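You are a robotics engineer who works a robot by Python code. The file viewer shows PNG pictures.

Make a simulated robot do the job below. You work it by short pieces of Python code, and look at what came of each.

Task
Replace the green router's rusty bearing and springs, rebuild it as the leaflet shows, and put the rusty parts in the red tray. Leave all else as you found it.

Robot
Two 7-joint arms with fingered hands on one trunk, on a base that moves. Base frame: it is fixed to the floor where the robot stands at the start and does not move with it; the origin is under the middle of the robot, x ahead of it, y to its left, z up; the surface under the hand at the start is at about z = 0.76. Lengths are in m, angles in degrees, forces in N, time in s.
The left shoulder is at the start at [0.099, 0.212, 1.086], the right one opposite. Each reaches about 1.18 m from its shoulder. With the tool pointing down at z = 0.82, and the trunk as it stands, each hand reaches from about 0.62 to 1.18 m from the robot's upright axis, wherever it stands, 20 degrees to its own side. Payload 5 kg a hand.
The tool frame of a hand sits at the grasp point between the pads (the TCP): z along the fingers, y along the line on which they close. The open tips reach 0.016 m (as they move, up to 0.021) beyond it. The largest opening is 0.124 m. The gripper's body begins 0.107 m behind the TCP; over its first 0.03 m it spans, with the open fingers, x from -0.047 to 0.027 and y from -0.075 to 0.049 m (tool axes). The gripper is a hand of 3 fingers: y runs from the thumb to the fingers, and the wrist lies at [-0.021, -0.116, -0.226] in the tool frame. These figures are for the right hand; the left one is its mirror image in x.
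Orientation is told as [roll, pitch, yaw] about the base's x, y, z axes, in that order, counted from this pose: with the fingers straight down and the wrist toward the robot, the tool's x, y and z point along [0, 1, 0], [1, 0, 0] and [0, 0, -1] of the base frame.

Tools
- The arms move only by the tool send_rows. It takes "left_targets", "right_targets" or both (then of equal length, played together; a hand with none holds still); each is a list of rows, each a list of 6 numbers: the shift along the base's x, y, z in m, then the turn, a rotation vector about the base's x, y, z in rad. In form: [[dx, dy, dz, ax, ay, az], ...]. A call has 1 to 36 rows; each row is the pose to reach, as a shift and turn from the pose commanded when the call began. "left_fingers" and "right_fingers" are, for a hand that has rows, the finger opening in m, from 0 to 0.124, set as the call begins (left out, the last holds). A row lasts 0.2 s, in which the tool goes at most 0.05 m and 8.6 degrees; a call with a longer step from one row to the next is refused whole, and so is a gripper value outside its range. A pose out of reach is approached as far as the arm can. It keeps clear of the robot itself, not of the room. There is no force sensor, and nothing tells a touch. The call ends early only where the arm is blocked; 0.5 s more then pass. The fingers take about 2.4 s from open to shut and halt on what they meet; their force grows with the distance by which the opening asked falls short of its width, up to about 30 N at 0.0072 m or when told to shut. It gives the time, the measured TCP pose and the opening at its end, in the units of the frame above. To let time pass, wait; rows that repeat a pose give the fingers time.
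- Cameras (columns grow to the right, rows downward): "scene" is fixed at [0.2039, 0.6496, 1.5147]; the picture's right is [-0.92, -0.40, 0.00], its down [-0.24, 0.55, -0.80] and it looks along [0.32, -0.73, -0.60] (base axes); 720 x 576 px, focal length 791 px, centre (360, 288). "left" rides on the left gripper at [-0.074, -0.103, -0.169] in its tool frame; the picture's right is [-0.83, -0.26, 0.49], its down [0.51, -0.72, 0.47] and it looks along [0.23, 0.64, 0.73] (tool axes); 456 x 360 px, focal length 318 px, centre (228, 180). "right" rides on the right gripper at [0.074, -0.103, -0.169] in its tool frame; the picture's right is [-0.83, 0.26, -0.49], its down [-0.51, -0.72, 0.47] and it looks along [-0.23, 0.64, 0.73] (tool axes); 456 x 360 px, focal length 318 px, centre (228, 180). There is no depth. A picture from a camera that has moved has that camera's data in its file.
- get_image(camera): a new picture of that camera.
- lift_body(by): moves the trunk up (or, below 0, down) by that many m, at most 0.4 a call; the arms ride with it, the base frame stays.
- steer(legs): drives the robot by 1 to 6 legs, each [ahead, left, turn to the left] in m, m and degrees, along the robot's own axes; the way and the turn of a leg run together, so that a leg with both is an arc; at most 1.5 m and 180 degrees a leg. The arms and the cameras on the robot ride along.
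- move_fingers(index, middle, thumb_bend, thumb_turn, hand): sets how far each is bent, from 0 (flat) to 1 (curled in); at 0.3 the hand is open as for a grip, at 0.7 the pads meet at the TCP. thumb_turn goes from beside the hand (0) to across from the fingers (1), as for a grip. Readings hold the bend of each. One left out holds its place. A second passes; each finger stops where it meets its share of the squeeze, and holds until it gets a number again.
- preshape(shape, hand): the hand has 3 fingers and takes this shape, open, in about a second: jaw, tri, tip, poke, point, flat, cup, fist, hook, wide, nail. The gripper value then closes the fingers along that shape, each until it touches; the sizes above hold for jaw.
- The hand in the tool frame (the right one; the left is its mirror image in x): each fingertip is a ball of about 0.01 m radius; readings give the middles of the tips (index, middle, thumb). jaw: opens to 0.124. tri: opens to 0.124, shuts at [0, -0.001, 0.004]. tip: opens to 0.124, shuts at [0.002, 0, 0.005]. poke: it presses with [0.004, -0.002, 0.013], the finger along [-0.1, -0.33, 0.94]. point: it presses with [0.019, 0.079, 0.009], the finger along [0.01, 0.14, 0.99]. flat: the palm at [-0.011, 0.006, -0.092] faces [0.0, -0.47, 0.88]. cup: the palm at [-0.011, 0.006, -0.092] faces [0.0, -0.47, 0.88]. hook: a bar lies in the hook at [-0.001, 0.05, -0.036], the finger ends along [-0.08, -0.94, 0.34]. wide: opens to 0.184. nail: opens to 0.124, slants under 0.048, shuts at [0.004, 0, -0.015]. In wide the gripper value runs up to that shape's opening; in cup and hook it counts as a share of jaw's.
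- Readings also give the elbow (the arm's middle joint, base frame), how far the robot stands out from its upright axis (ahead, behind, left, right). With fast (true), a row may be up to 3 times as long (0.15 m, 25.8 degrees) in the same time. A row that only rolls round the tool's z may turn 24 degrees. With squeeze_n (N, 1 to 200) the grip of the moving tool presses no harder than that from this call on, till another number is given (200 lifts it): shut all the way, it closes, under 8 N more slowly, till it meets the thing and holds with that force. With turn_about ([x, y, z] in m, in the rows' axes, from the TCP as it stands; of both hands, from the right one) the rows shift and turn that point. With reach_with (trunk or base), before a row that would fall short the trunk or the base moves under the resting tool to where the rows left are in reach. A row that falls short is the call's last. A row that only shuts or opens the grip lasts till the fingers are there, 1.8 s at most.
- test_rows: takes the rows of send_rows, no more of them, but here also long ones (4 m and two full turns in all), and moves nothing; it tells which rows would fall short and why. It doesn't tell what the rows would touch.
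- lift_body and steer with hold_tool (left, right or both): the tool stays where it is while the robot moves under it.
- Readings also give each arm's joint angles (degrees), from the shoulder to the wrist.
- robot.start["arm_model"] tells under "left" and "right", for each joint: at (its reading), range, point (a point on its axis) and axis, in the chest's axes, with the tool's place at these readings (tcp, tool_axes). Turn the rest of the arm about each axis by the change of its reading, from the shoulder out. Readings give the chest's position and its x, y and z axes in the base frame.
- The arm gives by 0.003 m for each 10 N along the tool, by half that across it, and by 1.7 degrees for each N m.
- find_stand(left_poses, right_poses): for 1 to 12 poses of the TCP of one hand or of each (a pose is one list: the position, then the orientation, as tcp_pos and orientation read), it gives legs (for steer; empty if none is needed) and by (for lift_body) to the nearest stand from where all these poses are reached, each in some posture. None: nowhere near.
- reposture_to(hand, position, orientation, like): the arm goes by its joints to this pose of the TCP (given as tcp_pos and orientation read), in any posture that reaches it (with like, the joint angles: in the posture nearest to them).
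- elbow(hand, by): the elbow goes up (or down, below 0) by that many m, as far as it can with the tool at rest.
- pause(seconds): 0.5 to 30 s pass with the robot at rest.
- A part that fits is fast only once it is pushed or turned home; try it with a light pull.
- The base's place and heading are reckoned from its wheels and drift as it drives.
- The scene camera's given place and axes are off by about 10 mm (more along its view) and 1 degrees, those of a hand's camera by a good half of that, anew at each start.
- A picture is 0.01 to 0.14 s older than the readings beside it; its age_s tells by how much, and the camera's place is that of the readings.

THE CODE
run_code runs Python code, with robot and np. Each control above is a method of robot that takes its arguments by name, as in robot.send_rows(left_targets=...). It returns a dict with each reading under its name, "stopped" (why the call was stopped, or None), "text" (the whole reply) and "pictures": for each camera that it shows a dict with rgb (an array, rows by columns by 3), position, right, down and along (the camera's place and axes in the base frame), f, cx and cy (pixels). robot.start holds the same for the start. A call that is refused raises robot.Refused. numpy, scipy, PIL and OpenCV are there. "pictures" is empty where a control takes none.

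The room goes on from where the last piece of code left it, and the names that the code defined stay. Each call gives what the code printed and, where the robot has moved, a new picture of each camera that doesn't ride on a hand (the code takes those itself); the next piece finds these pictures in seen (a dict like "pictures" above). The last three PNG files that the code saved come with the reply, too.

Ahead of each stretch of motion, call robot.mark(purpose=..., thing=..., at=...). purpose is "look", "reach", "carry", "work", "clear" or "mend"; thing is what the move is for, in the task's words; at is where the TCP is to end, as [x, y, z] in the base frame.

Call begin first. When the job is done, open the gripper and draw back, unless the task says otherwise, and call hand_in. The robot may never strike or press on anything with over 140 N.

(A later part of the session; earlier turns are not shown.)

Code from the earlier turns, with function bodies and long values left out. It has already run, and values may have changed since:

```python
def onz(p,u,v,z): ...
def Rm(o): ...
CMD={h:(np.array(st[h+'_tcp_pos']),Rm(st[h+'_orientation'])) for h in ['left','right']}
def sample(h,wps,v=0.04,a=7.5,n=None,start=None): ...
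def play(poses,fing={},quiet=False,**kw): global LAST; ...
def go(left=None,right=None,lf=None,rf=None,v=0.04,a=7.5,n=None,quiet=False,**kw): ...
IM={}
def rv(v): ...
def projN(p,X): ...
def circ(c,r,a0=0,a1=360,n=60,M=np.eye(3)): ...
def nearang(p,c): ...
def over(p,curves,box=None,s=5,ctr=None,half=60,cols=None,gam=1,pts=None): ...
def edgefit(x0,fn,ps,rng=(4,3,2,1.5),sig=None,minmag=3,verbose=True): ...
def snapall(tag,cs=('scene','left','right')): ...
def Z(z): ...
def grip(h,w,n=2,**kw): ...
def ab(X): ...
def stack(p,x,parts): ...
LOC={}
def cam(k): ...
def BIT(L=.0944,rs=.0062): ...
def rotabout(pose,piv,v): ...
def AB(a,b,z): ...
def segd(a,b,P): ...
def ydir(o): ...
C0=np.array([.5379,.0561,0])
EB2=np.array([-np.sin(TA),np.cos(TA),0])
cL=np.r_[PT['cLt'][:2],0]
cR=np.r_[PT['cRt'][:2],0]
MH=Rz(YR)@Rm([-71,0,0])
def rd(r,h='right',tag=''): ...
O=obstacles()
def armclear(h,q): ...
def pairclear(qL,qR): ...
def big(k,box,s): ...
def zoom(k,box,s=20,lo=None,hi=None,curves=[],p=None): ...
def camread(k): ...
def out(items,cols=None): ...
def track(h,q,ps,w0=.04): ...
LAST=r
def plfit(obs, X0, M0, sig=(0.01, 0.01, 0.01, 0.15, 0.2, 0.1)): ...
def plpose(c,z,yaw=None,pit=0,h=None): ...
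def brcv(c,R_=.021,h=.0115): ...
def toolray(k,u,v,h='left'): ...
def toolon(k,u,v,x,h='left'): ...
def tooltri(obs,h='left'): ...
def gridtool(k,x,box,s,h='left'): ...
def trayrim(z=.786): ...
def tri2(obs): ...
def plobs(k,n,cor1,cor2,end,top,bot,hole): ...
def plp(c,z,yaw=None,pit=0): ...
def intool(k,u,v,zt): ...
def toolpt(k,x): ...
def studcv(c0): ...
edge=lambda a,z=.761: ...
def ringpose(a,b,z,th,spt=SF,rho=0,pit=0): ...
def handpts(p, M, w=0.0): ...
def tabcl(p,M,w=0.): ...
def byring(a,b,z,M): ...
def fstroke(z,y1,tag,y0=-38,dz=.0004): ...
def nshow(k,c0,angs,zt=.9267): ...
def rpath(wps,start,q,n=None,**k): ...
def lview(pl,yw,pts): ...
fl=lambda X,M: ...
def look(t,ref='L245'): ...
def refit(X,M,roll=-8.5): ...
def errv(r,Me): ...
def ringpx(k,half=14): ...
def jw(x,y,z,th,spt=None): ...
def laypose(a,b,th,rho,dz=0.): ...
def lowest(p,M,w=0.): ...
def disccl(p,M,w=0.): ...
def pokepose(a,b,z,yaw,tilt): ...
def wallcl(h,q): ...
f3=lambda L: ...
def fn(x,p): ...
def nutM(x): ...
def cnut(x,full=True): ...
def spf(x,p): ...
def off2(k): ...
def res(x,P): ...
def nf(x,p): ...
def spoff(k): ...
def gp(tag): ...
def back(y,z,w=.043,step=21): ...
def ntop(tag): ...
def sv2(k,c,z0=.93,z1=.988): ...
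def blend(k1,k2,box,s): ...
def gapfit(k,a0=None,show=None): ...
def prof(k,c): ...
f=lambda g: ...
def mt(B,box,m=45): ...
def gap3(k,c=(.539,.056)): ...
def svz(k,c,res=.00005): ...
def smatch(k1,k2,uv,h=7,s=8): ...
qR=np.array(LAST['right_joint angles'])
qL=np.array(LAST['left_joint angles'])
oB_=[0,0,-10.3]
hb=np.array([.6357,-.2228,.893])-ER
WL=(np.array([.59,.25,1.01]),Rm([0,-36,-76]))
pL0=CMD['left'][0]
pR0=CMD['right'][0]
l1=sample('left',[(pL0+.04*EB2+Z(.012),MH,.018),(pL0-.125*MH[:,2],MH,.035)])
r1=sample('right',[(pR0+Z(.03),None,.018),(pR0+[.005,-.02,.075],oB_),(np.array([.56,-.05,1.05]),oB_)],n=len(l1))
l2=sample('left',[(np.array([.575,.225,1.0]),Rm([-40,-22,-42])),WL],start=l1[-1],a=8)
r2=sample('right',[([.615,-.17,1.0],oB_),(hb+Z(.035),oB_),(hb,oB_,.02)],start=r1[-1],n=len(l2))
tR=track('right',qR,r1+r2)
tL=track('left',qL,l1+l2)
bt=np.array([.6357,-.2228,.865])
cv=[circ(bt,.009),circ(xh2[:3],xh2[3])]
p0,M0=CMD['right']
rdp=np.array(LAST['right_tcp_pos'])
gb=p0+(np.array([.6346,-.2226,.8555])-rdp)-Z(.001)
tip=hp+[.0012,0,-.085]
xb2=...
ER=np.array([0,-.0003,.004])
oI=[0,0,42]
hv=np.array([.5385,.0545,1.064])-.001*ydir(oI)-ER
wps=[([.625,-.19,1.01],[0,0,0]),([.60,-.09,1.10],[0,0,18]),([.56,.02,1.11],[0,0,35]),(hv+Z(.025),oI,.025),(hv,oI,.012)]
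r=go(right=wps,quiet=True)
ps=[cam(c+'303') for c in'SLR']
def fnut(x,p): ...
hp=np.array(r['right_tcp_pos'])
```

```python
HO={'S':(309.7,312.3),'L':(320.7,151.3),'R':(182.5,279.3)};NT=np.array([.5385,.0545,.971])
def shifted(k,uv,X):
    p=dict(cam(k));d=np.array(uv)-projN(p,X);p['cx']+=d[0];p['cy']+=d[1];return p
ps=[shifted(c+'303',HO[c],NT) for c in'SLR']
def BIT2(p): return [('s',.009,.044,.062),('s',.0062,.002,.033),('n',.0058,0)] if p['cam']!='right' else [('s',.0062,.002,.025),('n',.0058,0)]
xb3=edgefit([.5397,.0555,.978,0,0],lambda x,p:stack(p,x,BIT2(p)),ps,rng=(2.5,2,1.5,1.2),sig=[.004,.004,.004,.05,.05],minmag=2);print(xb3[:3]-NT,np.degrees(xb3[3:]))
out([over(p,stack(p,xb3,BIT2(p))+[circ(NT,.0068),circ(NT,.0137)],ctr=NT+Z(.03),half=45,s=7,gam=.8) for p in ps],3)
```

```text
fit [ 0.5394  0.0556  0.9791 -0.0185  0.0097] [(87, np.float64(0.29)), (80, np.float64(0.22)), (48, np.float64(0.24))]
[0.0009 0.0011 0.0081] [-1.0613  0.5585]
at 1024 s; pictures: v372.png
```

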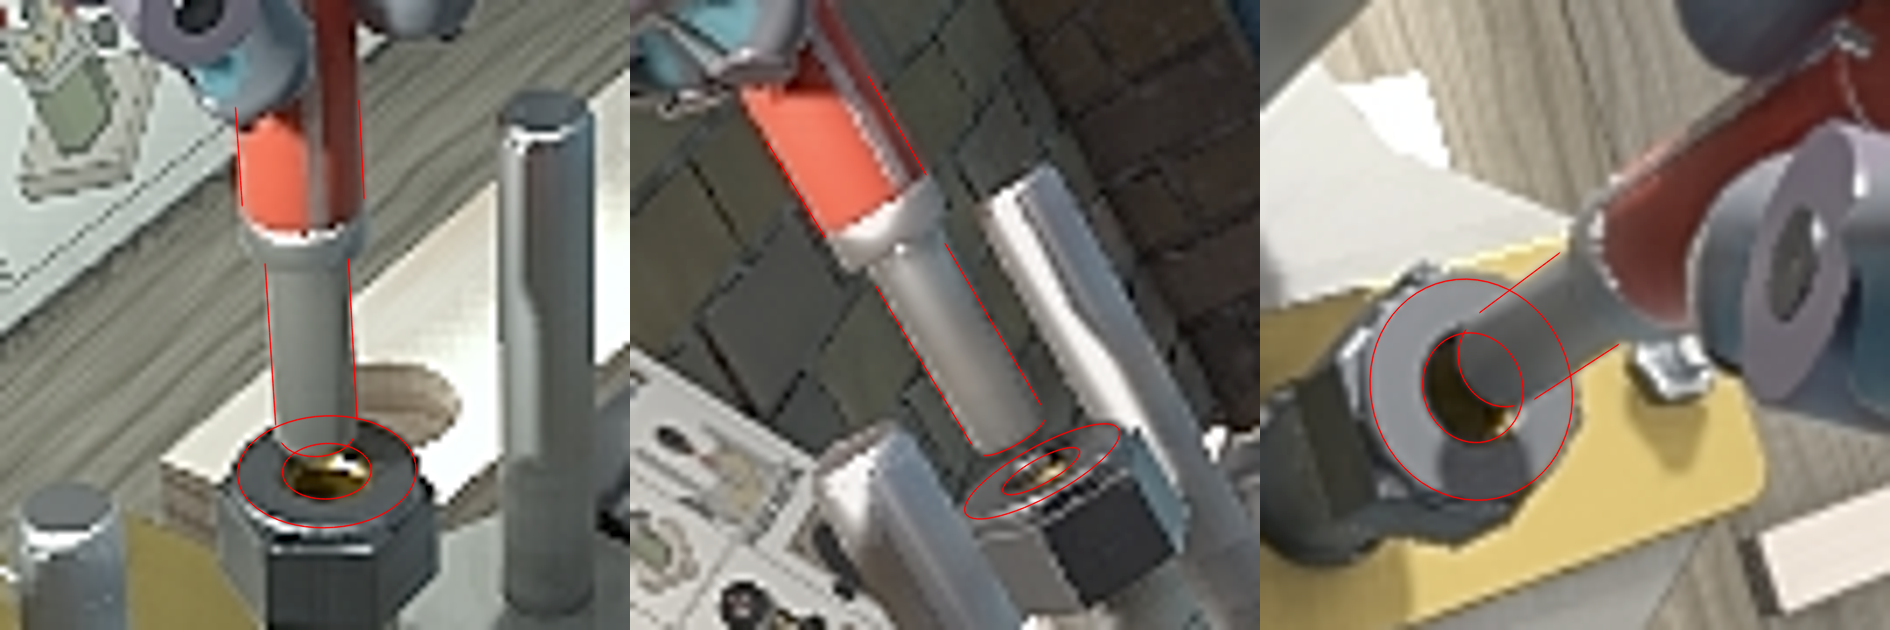

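```python
p0,M0=CMD['right'];tipc=p0+(xb3[:3]-np.array(LAST['right_tcp_pos']))
pz=rotabout((p0,M0),tipc,np.radians([1.2,-.4,0]));p1=pz[0]+[-.001,-.0011,0];M1=pz[1]
r=play({'right':[(p1-Z(d),M1) for d in(.002,.005,.008,.011,.014,.016)]},quiet=True);rd(r);print(r['right_fingertips'])
snapall(304);LOC['R304']=camread('R304');LOC['L304']=camread('L304')
out([zoom('S304',(285,270,335,335),11),zoom('L304',(290,110,350,175),11),zoom('R304',(155,235,225,305),10)],3)
```

```text
t 1025.3 w 0.0072 [0.5365, 0.0516, 1.0467] [0.5, -1.2, 42.0] err [0.3 0.3 2.8] [0.0115, 0.0118, 0.0044] [0.0002, -0.0143, 0.0031] None 
[[0.0115, 0.0118, 0.0044], [-0.0135, 0.0127, 0.0049], [0.0002, -0.0143, 0.0031]]
at 1025 s; pictures: scene, v373.png
```

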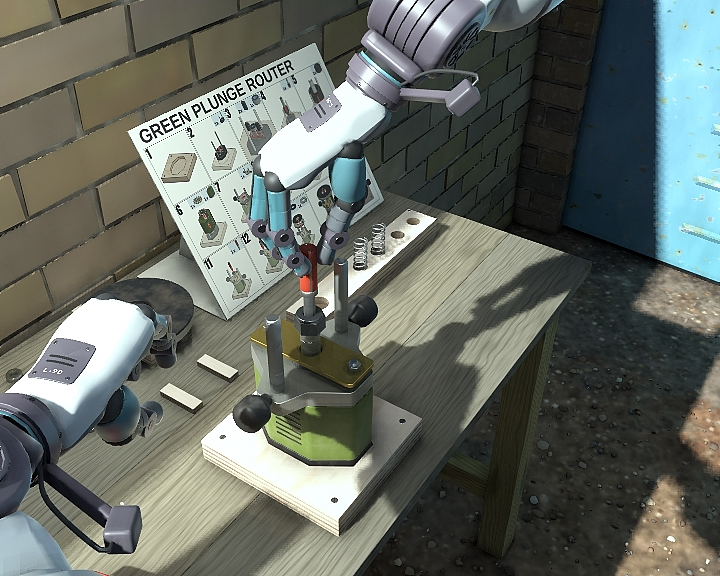

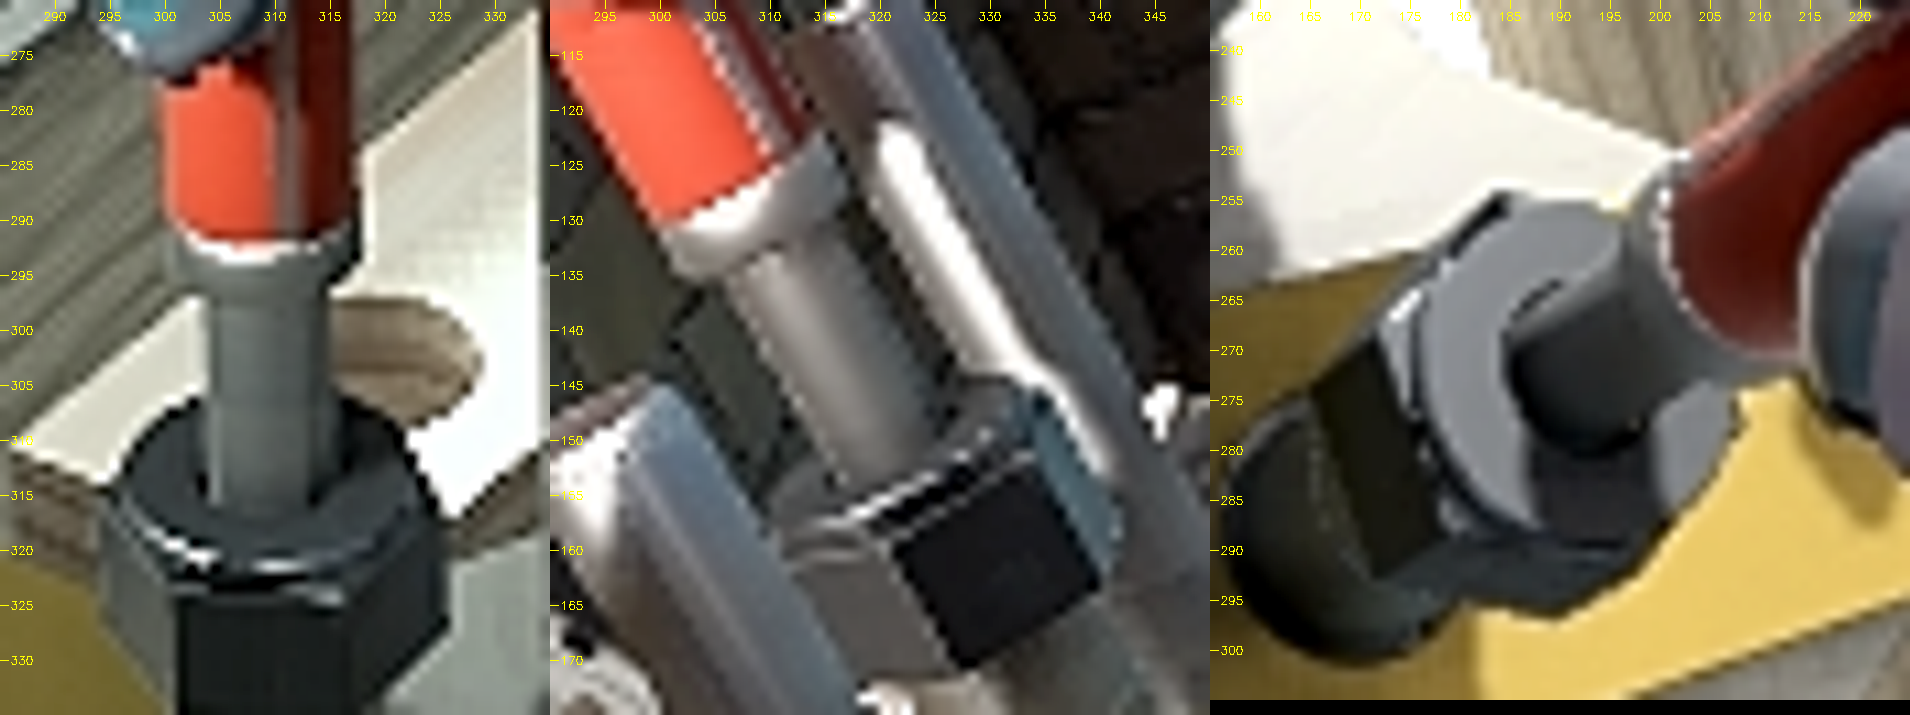

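```python
p0,M0=CMD['right']
robot.mark(purpose='work',thing='router bit (push home)',at=[float(v) for v in p0-Z(.018)])
r=play({'right':[(p0-Z(d),M0) for d in(.003,.007,.011,.015,.018,.0205,.0225)]},quiet=True,squeeze_n=200);rd(r);print(r['right_fingertips'])
snapall(305);LOC['R305']=camread('R305');LOC['L305']=camread('L305')
for nm,uv in(('cL top',(272,321)),('knobR low',(370,323)),('plate corner',(351,385)),('frame corner',(351,400))): print(nm,[smatch('S47',k,uv) for k in('S304','S305')])
out([zoom('S305',(280,245,335,335),8),zoom('S12',(280,245,335,335),8),zoom('L305',(270,80,350,175),8),zoom('R305',(165,205,265,305),7)],4)
```

```text
t 1027.2 w 0.0069 [0.537, 0.0489, 1.0295] [0.5, -1.5, 41.8] err [ 0.8 -2.4  8.1] [0.014, 0.0103, 0.0047] [-0.001, -0.014, 0.0032] None 
[[0.014, 0.0103, 0.0047], [-0.0119, 0.0134, 0.0053], [-0.001, -0.014, 0.0032]]
cL top [(np.float64(0.0), np.float64(-1.88), 0.68), (np.float64(0.0), np.float64(-1.88), 0.69)]
knobR low [(np.float64(0.5), np.float64(-1.0), 0.96), (np.float64(0.5), np.float64(-0.88), 0.97)]
plate corner [(np.float64(-0.38), np.float64(-1.0), 0.87), (np.float64(-0.5), np.float64(-0.88), 0.86)]
frame corner [(np.float64(-1.25), np.float64(-1.12), 0.93), (np.float64(-1.25), np.float64(-1.12), 0.95)]
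at 1027 s; pictures: scene, v374.png
```

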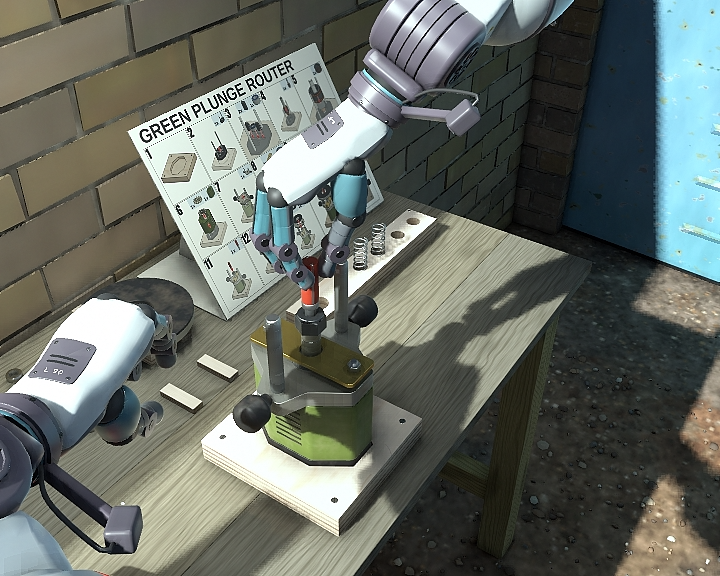

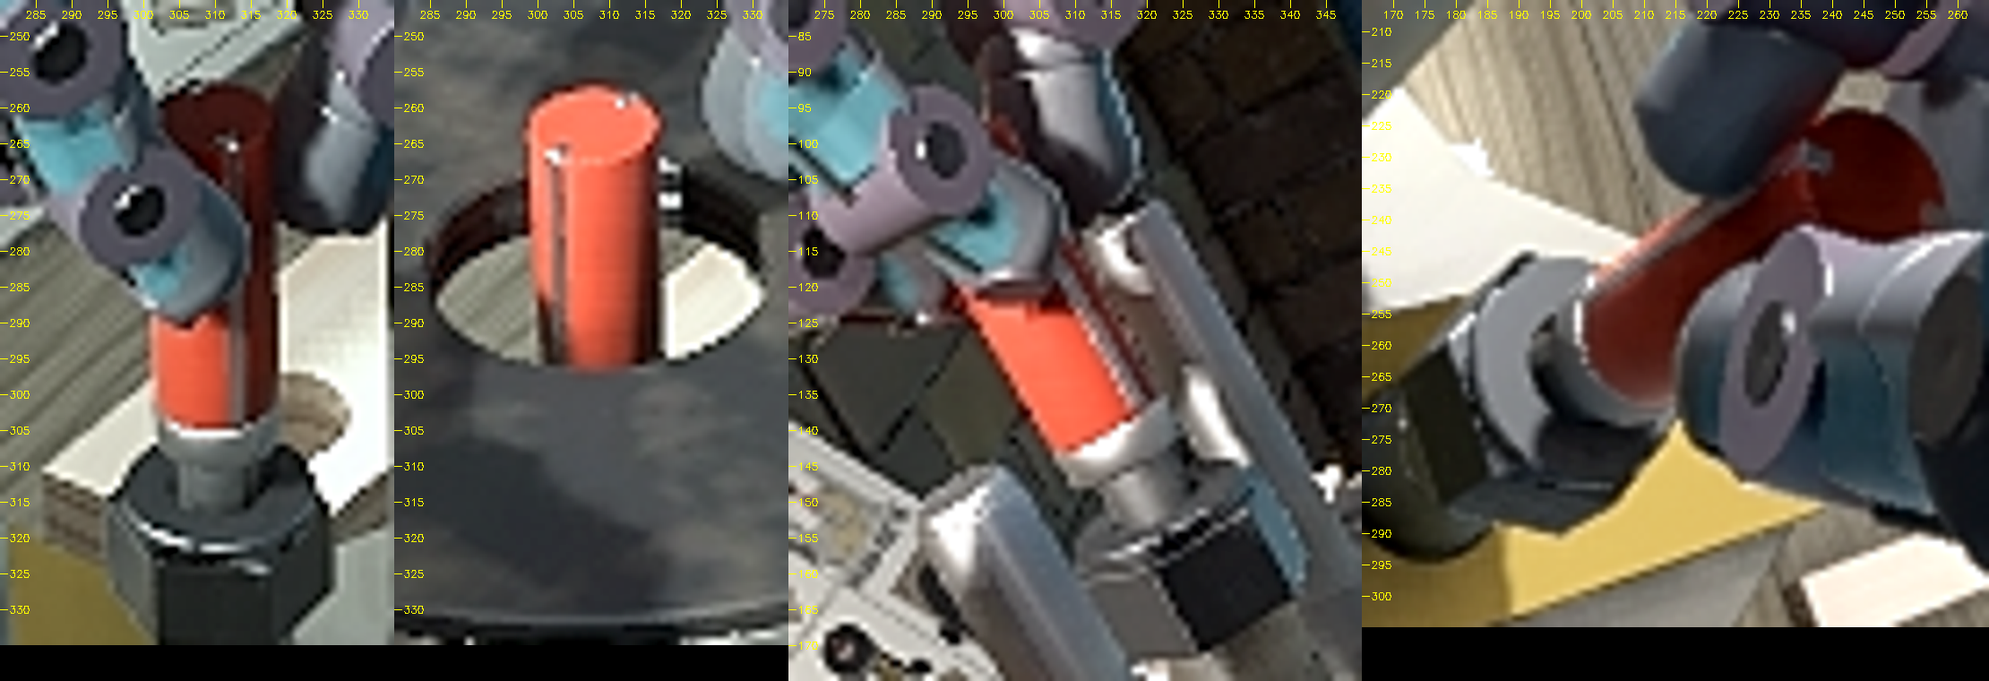

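```python
p0,M0=CMD['right']
robot.mark(purpose='work',thing='router bit (try with a light pull)',at=[float(v) for v in p0+Z(.008)])
r=play({'right':[(p0+Z(d)+[0,.0008,0],M0) for d in(.003,.006,.008)]},quiet=True);rd(r);print(r['right_fingertips'])
snapall(306);LOC['R306']=camread('R306');LOC['L306']=camread('L306')
print('collar',smatch('S305','S306',(310,304),h=6),'nut',smatch('S305','S306',(310,324),h=8),'L collar',smatch('L305','L306',(315,142),h=6),'L nut',smatch('L305','L306',(325,160),h=8))
out([zoom('S305',(280,245,335,335),8),zoom('S306',(280,245,335,335),8),zoom('L305',(280,100,350,175),8),zoom('L306',(280,100,350,175),8)],4)
```

```text
t 1028.1 w 0.0062 [0.5367, 0.0524, 1.0297] [0.5, -1.1, 41.8] err [0.5 0.3 0.3] [0.0129, 0.0108, 0.0044] [0.0003, -0.0138, 0.0029] None 
[[0.0129, 0.0108, 0.0044], [-0.0131, 0.0131, 0.0044], [0.0003, -0.0138, 0.0029]]
collar (np.float64(-1.12), np.float64(1.0), 0.96) nut (np.float64(-1.25), np.float64(0.12), 0.72) L collar (np.float64(0.25), np.float64(0.25), 0.96) L nut (np.float64(0.0), np.float64(-0.12), 0.83)
at 1028 s; pictures: scene, v375.png
```

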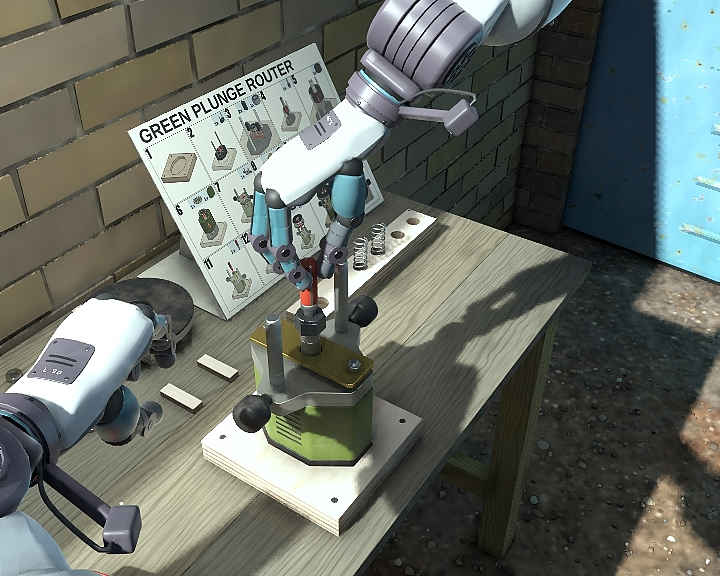

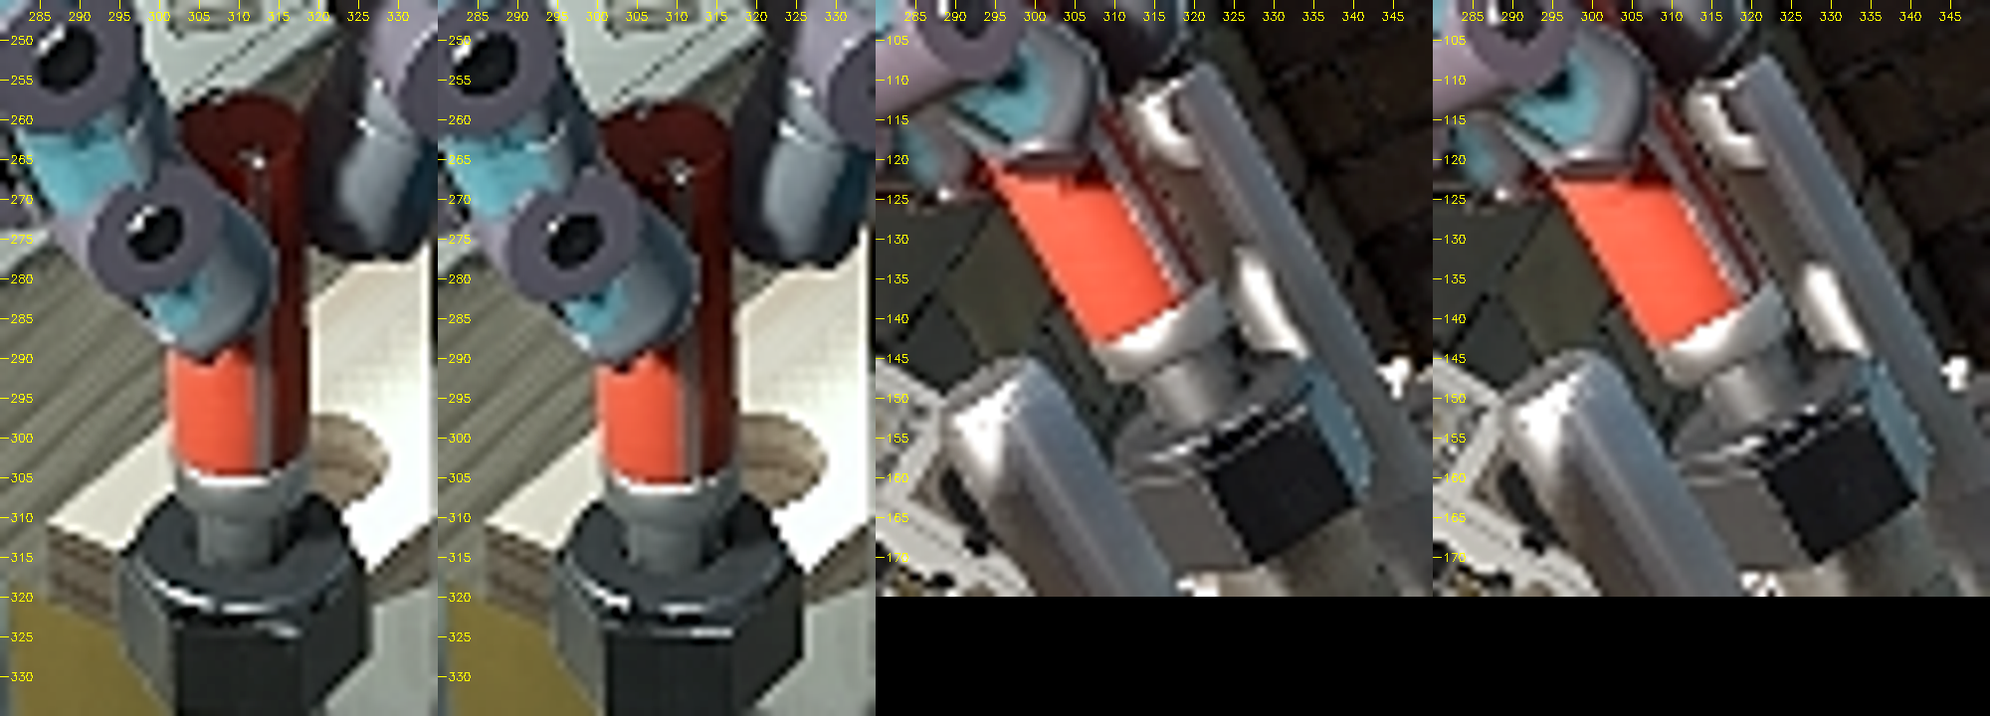

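```python
s1,s2=AB(.667,-.165,0),AB(.667,-.215,0)
cv=lambda c,zt:[circ(c+Z(.793),.0105),circ(c+Z(zt),.0105)]
out([zoom('R302',(195,270,310,345),8,curves=cv(s1,.84)+cv(s2,.84)),zoom('S302',(345,215,395,280),12,curves=cv(s1,.84)+cv(s2,.84)),zoom('R302',(195,270,310,345),8),zoom('S305',(345,215,395,280),12)],2)
for k in('R0','R2','R3','R16'): print(k,projN(cam(k),s1+Z(.84)),projN(cam(k),s2+Z(.84)),cam(k)['position'])
```

```text
R0 [167.5912 331.4284] [202.1523 355.6323] [ 0.5335 -0.1623  1.2161]
R2 [212.4204 238.9713] [237.2678 271.73  ] [ 0.4025 -0.2284  1.168 ]
R3 [292.1486 306.6844] [313.185  329.9248] [ 0.3574 -0.0168  1.2538]
R16 [264.0039 291.5137] [310.5992 315.7108] [ 0.5344 -0.1277  1.0526]
at 1028 s; pictures: v376.png
```

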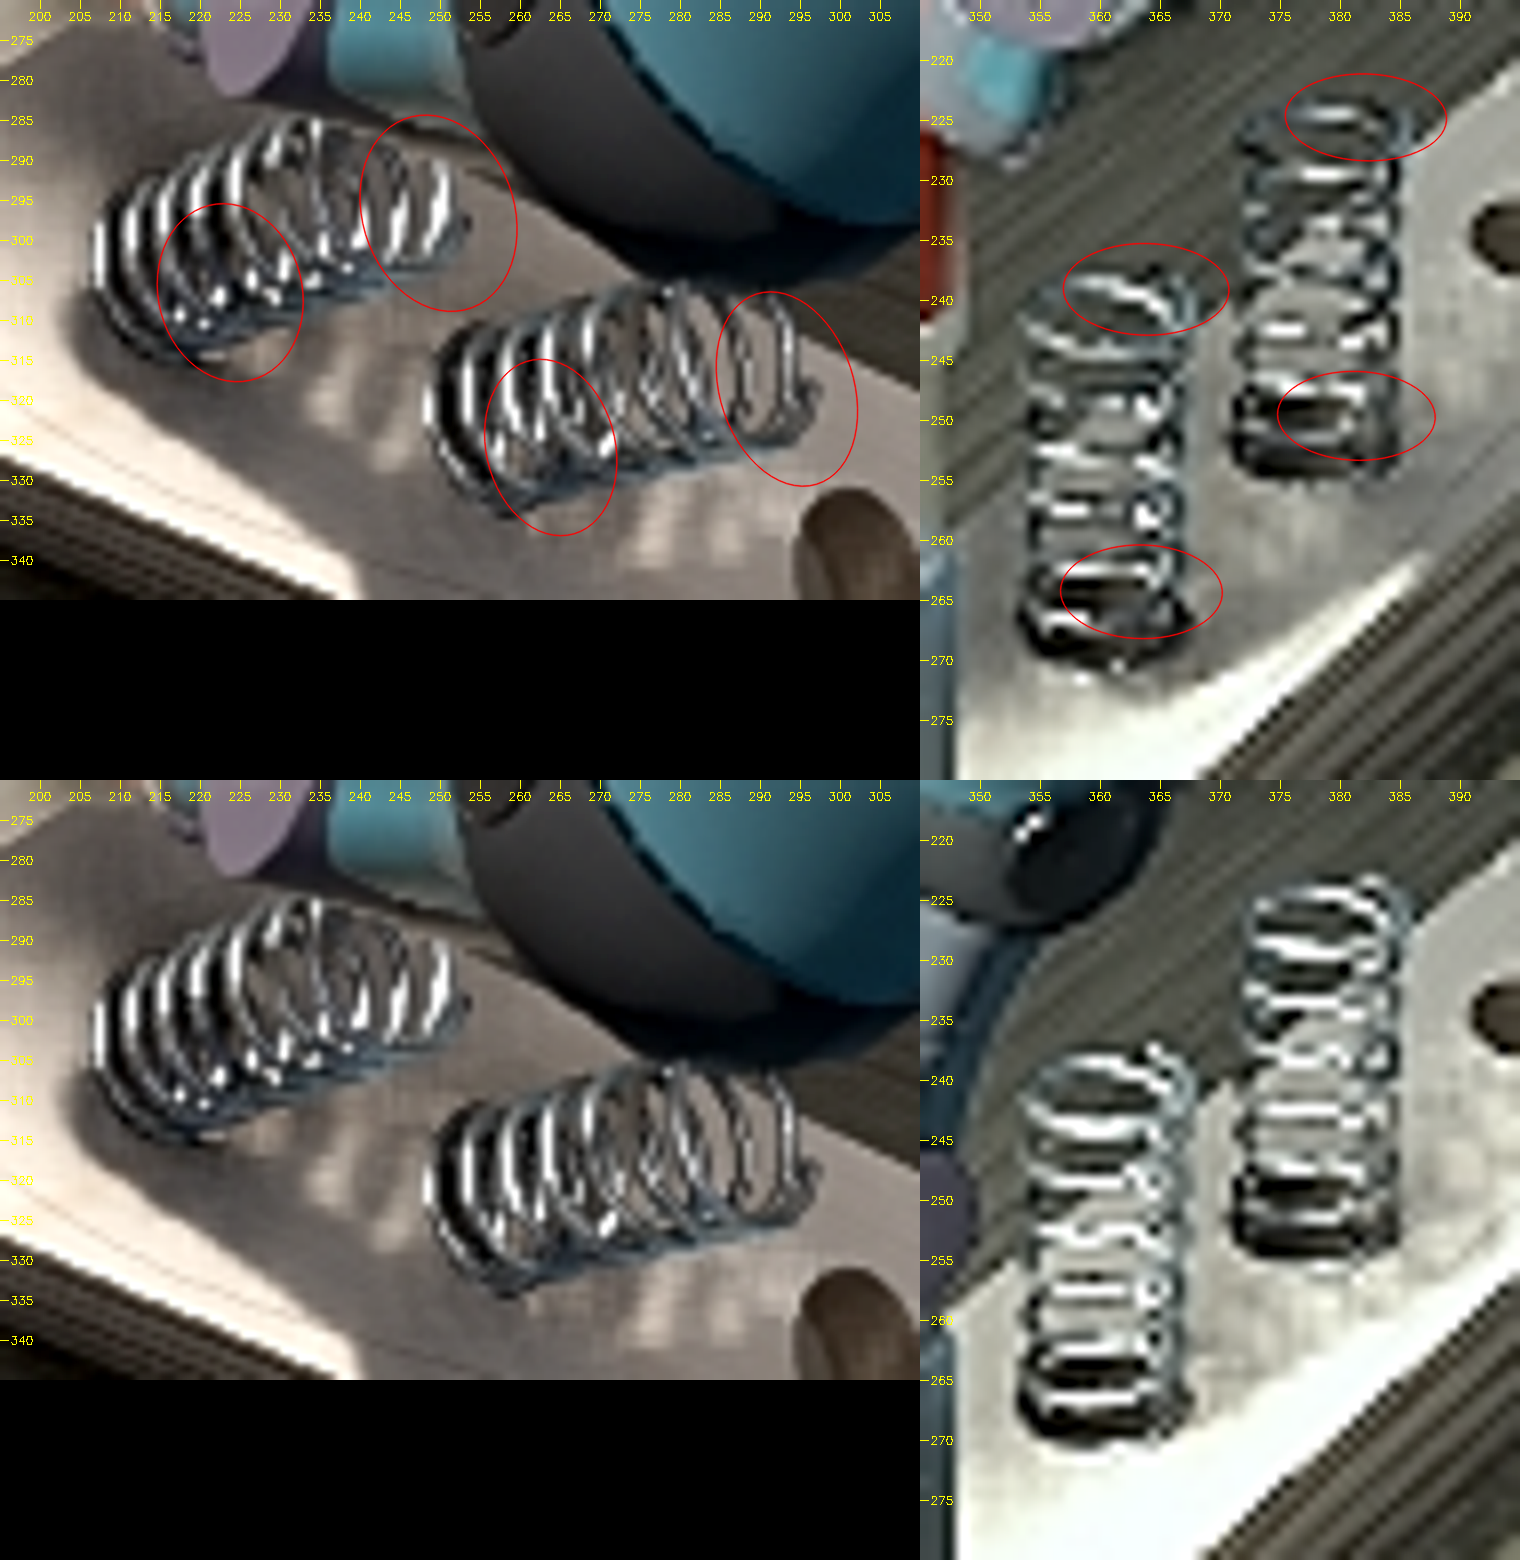

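```python
for nm,uR,uS in(('s1',(215.5,303.5),(360.3,266.5)),('s2',(256.5,323),(378,251.3))):
    print(nm,ab(onz(cam('R302'),*uR,.793)),ab(onz(cam('S302'),*uS,.793)),onz(cam('R302'),*uR,.793))
SP1=onz(cam('R302'),215.5,303.5,.793)*[1,1,0];SP2=onz(cam('R302'),256.5,323,.793)*[1,1,0]
for c,uv in((SP1,(242.5,293.5)),(SP2,(288.5,314.5))):
    zs=np.arange(.82,.86,.0005);print(zs[np.argmin([np.linalg.norm(projN(cam('R302'),c+Z(z))-uv) for z in zs])])
COL=[('s',.0078,.93,.996),('c',.0058,1.005)]
for k in('R303','R305','S305','L305'): print(k,projN(cam(k),cL+Z(1.005)).round(1),projN(cam(k),cR+Z(1.005)).round(1))
cols2=[]
for c in(cL,cR):
    ps=[cam('S300'),cam('L300'),cam('R303')]
    x=edgefit([*c[:2],0],lambda x,p:stack(p,x,COL),ps,rng=(3,2,1.5,1.2),sig=[.003,.003,.0005]);cols2.append(x);print(x-c)
out([over(p,stack(p,cols2[0],COL)+stack(p,cols2[1],COL),ctr=C0+Z(.98),half=h,s=s,gam=.8) for p,h,s in zip(ps,(60,80,130),(6,4,3))],3)
for k in('L28','L29','L33'):
    l=IM[k]['last'];print(k,l['left_gripper_width'],l['left_fingertips'])
```

```text
s1 [ 0.666  -0.1553  0.793 ] [ 0.6676 -0.1573  0.793 ] [ 0.6275 -0.2719  0.793 ]
s2 [ 0.6662 -0.2056  0.793 ] [ 0.6687 -0.2079  0.793 ] [ 0.6187 -0.3214  0.793 ]
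0.8419999999999975
0.8444999999999973
R303 [176.7 197.8] [222.8 342. ]
R305 [191.1 175.2] [247.  329.8]
S305 [273.3 318.6] [340.7 261.6]
L305 [295.3 148.9] [316.4 110.8]
fit [ 0.5487  0.1132 -0.0002] [(79, np.float64(0.37)), (68, np.float64(0.41)), (54, np.float64(0.1))]
[ 0.002  -0.002  -0.0002]
fit [ 0.5297 -0.0039  0.0004] [(68, np.float64(0.16)), (67, np.float64(0.29)), (28, np.float64(0.44))]
[ 0.0004 -0.0013  0.0004]
L28 0.0125 [[-0.0117, 0.0158, 0.005], [0.0115, 0.0141, 0.0047], [0.0001, -0.0178, 0.0029]]
L29 0.0143 [[-0.0117, 0.0158, 0.005], [0.0133, 0.0142, 0.0051], [0.0001, -0.0178, 0.0029]]
L33 0.0114 [[-0.0126, 0.016, 0.0053], [0.0137, 0.0148, 0.0053], [-0.0002, -0.0169, 0.0037]]
at 1028 s; pictures: v377.png
```

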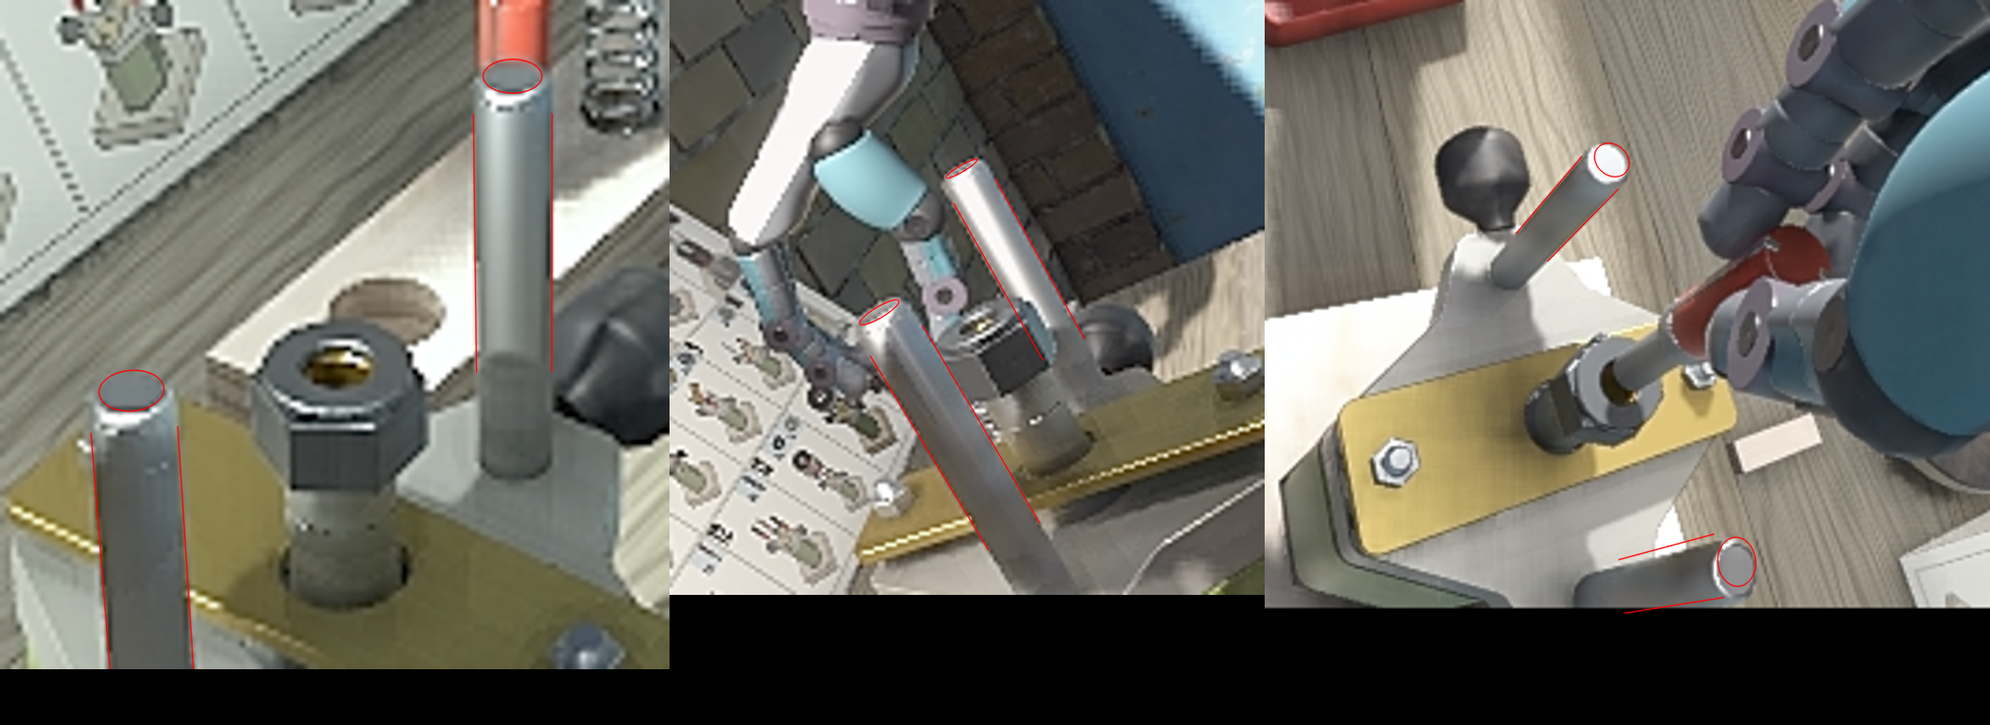

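```python
cL2=np.array([.5487,.1132,0]);cR2=np.array([.5297,-.0039,0])
p0,M0=CMD['right'];ER=np.array([0,-.0003,.0038]);oS=[0,0,-10]
robot.mark(purpose='clear',thing='router bit',at=[float(v) for v in p0+Z(.04)])
r=play({'right':[(p0-Z(.003),M0)]*3},{'right':.042},quiet=True);rd(r)
hv=SP1-.001*ydir(oS)+Z(.872)-ER
robot.mark(purpose='reach',thing='first new spring',at=[float(v) for v in hv-Z(.037)])
r=go(right=[(p0+Z(.035),M0,.02),([.555,.0,1.085],[0,0,32]),([.60,-.14,1.02],[0,0,10]),(hv+Z(.045),[0,0,-7]),(hv,oS,.022)],quiet=True);rd(r)
snapall(307);LOC['R307']=camread('R307');LOC['L307']=camread('L307')
SPG=lambda c,z0,z1:[circ(c+Z(z0),.0105),circ(c+Z(z1),.0105)]
out([zoom('R307',(170,215,270,315),7,curves=SPG(SP1,.793,.843)),zoom('S307',(285,245,335,335),8),zoom('S12',(285,245,335,335),8)],3)
print(smatch('S12','S307',(308,262),h=10))
```

```text
t 1029.1 w 0.0185 [0.5356, 0.0532, 1.0305] [0.5, -1.4, 41.9] err [-0.6  1.1  4.1] [0.0137, 0.0177, 0.0046] [-0.0013, -0.0201, 0.0028] None 
 t 1033.0 w 0.042 [0.6265, -0.2704, 0.8723] [0.1, 0.2, -9.7] err [0.  1.  4.1] [0.0117, 0.031, 0.0049] [-0.0015, -0.0321, 0.0026] None 
(np.float64(0.0), np.float64(0.75), 0.59)
at 1033 s; pictures: scene, v378.png
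```

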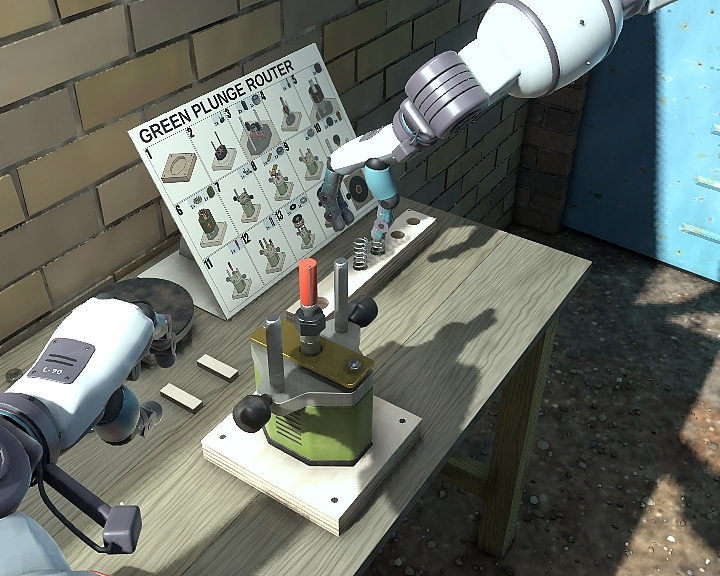

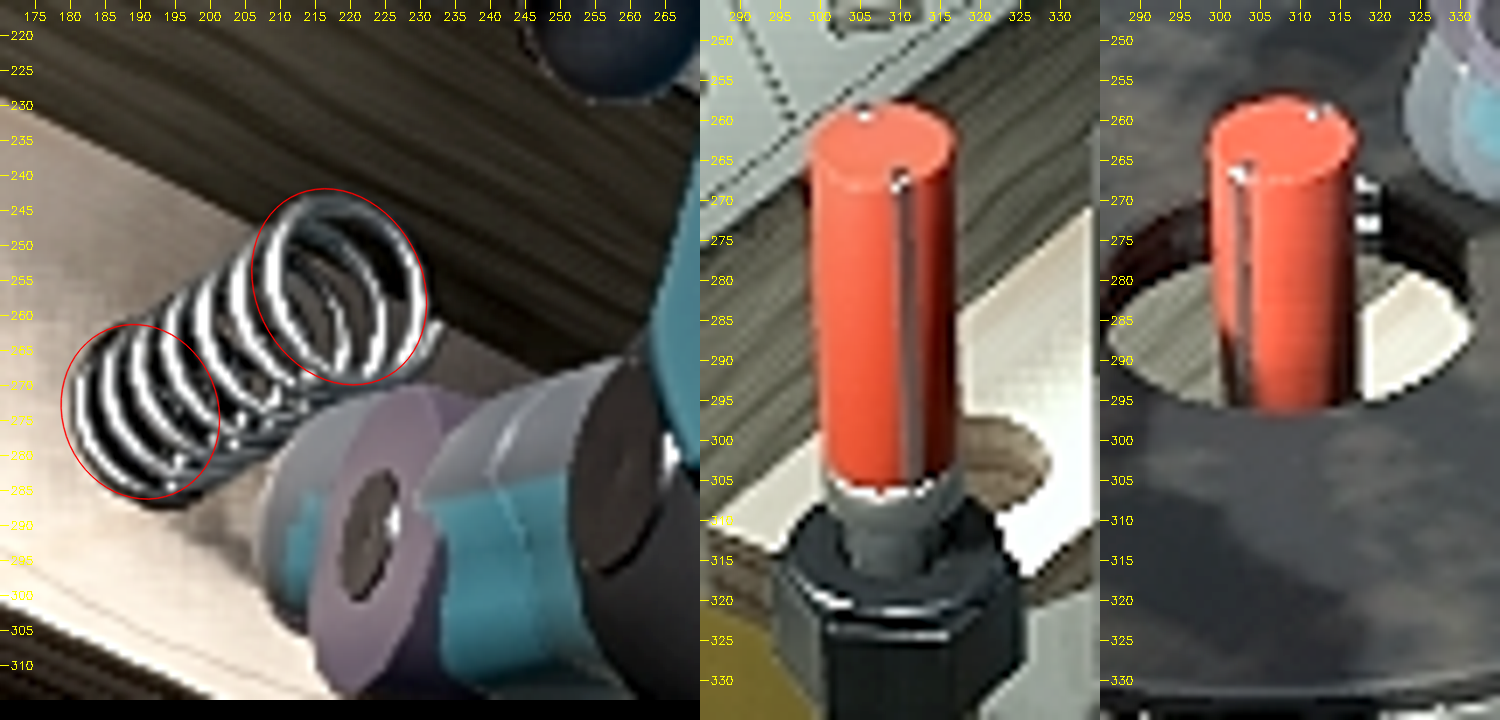

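```python
gs=hv-Z(.039)+[0,-.0012,0]
r=go(right=[(gs+Z(.02),oS,.013),(gs,oS,.009)],quiet=True);rd(r)
r=grip('right',0,n=4,squeeze_n=10)
if .007<r['right_gripper_width']<.02:
    hc=cL2-.0012*ydir(oS)+Z(1.074)-ER
    robot.mark(purpose='carry',thing='first new spring (onto the left column)',at=[float(v) for v in hc-Z(.107)])
    wps=[(gs+Z(.01),oS,.008),(gs+Z(.04),oS,.018),([.627,-.23,.96],oS),([.62,-.08,1.08],oS),([.607,.06,1.10],oS),([.57,.112,1.10],oS,.03),(hc+Z(.014),oS,.02),(hc,oS,.01)]
    qR=np.array(LAST['right_joint angles']);qL=np.array(LAST['left_joint angles']);ps=sample('right',wps);tR=track('right',qR,ps)
    O['bit']=np.array([C0+Z(z) for z in np.arange(.96,1.036,.005)])
    print(f3(pairclear(qL,q) for q,e in tR)[-6:],f3(armclear('right',q) for q,e in tR)[-8:],f3(segd(p,p-Z(.062),O['bit']).min()-.02 for p,M in ps)[-10:])
    r=play({'right':ps},quiet=True);rd(r);print(r['right_fingertips'],r['right_joint angles'])
snapall(308);LOC['R308']=camread('R308');LOC['L308']=camread('L308');hp=np.array(r['right_tcp_pos'])+.0012*ydir(oS)
out([over(cam(c+'308'),SPG(hp*[1,1,0],hp[2]-.062,hp[2]+.01)+stack(cam(c+'308'),cL2,COL),ctr=cL2+Z(1.025),half=h,s=s,gam=.8) for c,h,s in(('S',52,6),('L',63,5),('R',63,5))],3)
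```

```text
t 1034.3 w 0.042 [0.6275, -0.2728, 0.8314] [0.1, 0.2, -9.7] err [ 1.  -0.2  2.2] [0.0117, 0.031, 0.0049] [-0.0015, -0.0321, 0.0026] None 
right t 1036.5 w 0.0111 tips [[0.0134, 0.0115, 0.0051], [-0.0127, 0.0134, 0.0052], [-0.0002, -0.0203, 0.0041]] err [0.8 0.2 4.4] [0.2, 0.2, -9.7] None
[0.16, 0.143, 0.127, 0.123, 0.119, 0.118] [0.145, 0.138, 0.133, 0.129, 0.123, 0.109, 0.1, 0.096] [0.133, 0.1, 0.071, 0.052, 0.042, 0.039, 0.042, 0.038, 0.038, 0.038]
 t 1040.9 w 0.0115 [0.5491, 0.1155, 1.0762] [0.2, -0.1, -9.8] err [1.6 1.8 6. ] [0.0124, 0.012, 0.0068] [-0.0008, -0.0198, 0.0039] None 
[[0.0124, 0.012, 0.0068], [-0.0127, 0.0134, 0.0052], [-0.0008, -0.0198, 0.0039]] [150.3, 16.8, -104.9, 110.7, -102.7, 82.5, -75.8]
at 1041 s; pictures: scene, v379.png
```

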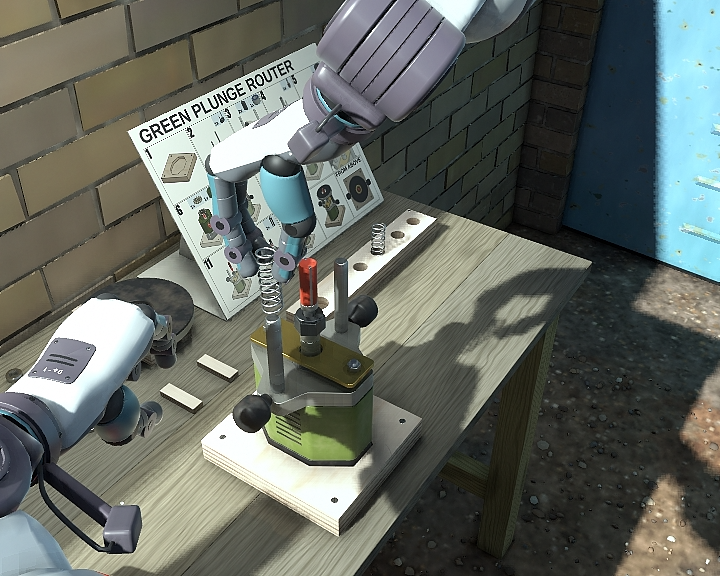

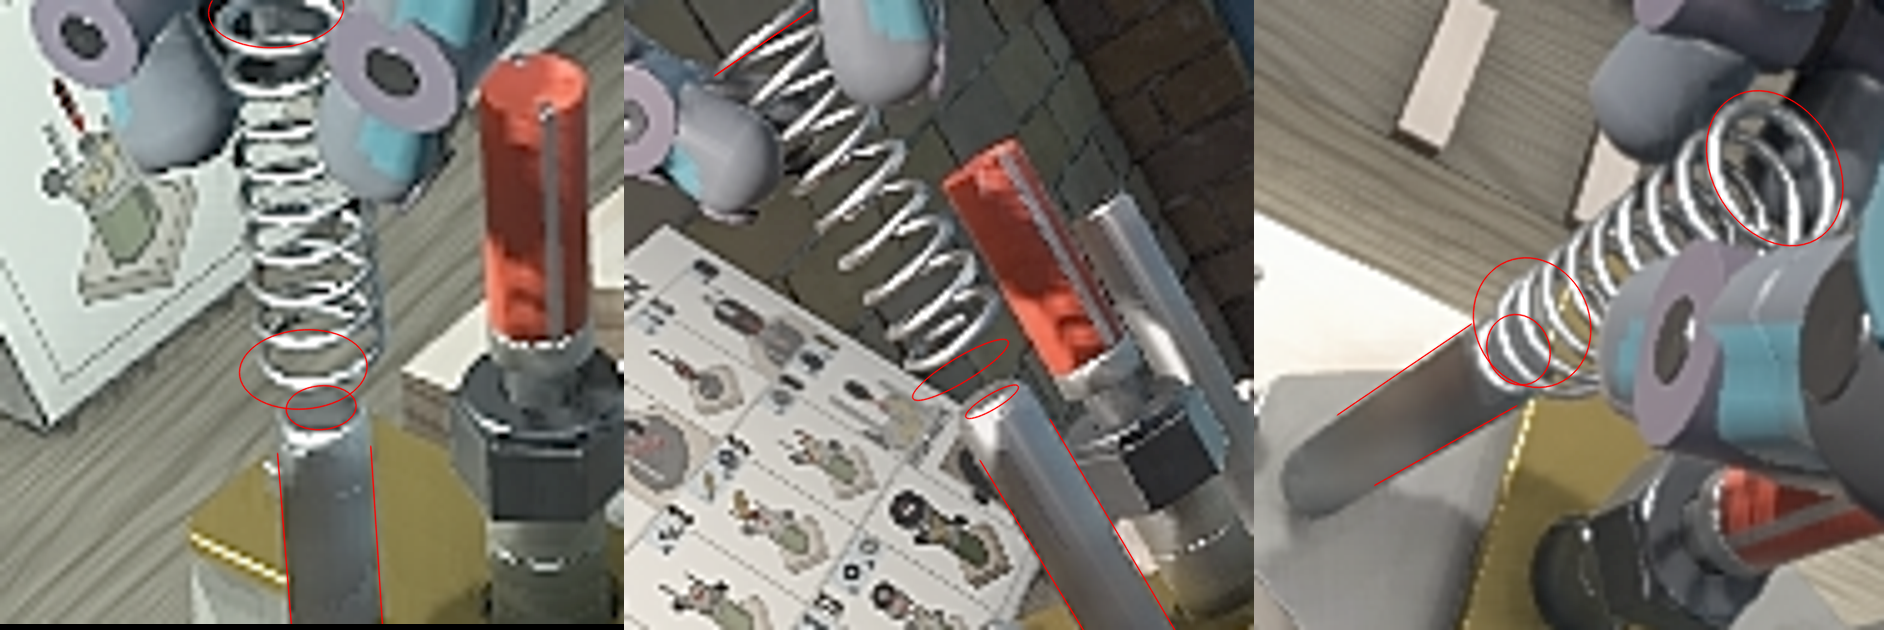

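```python
def sprfit(tag,col,x0):
    ps=[]
    for c in'SLR':
        p=dict(cam(c+str(tag)))
        x=edgefit([*col[:2],0],lambda x,p:stack(p,x,[('s',.0078,.93,.99)]),[p],rng=(2.5,2,1.5,1.2),sig=[.002,.002,.0001],verbose=False)
        d=projN(p,np.r_[x[:2],.98])-projN(p,np.r_[col[:2],.98]);p['cx']+=d[0];p['cy']+=d[1];ps.append(p);print(c,d.round(1),end=' ')
    return ps
ps=sprfit(308,cL2,None)
def spc(x): 
    M=rv([x[3],x[4],0]);return [np.array(x[:3])+circ([0,0,z],.0092)@M.T for z in(0,.068)]
x0=np.array([.5487,.1132,1.018,0,0])
out([zoom('S308',(250,240,295,330),9,curves=spc(x0)+[circ(cL2+Z(1.005),.0058)],p=ps[0]),zoom('L308',(235,70,310,160),9,curves=spc(x0)+[circ(cL2+Z(1.005),.0058)],p=ps[1]),zoom('R308',(175,215,265,305),9,curves=spc(x0)+[circ(cL2+Z(1.005),.0058)],p=ps[2])],3)
```

```text
S [-0.1 -0.1] L [0.2 1. ] R [-0.1  0.9]
at 1041 s; pictures: v380.png
```

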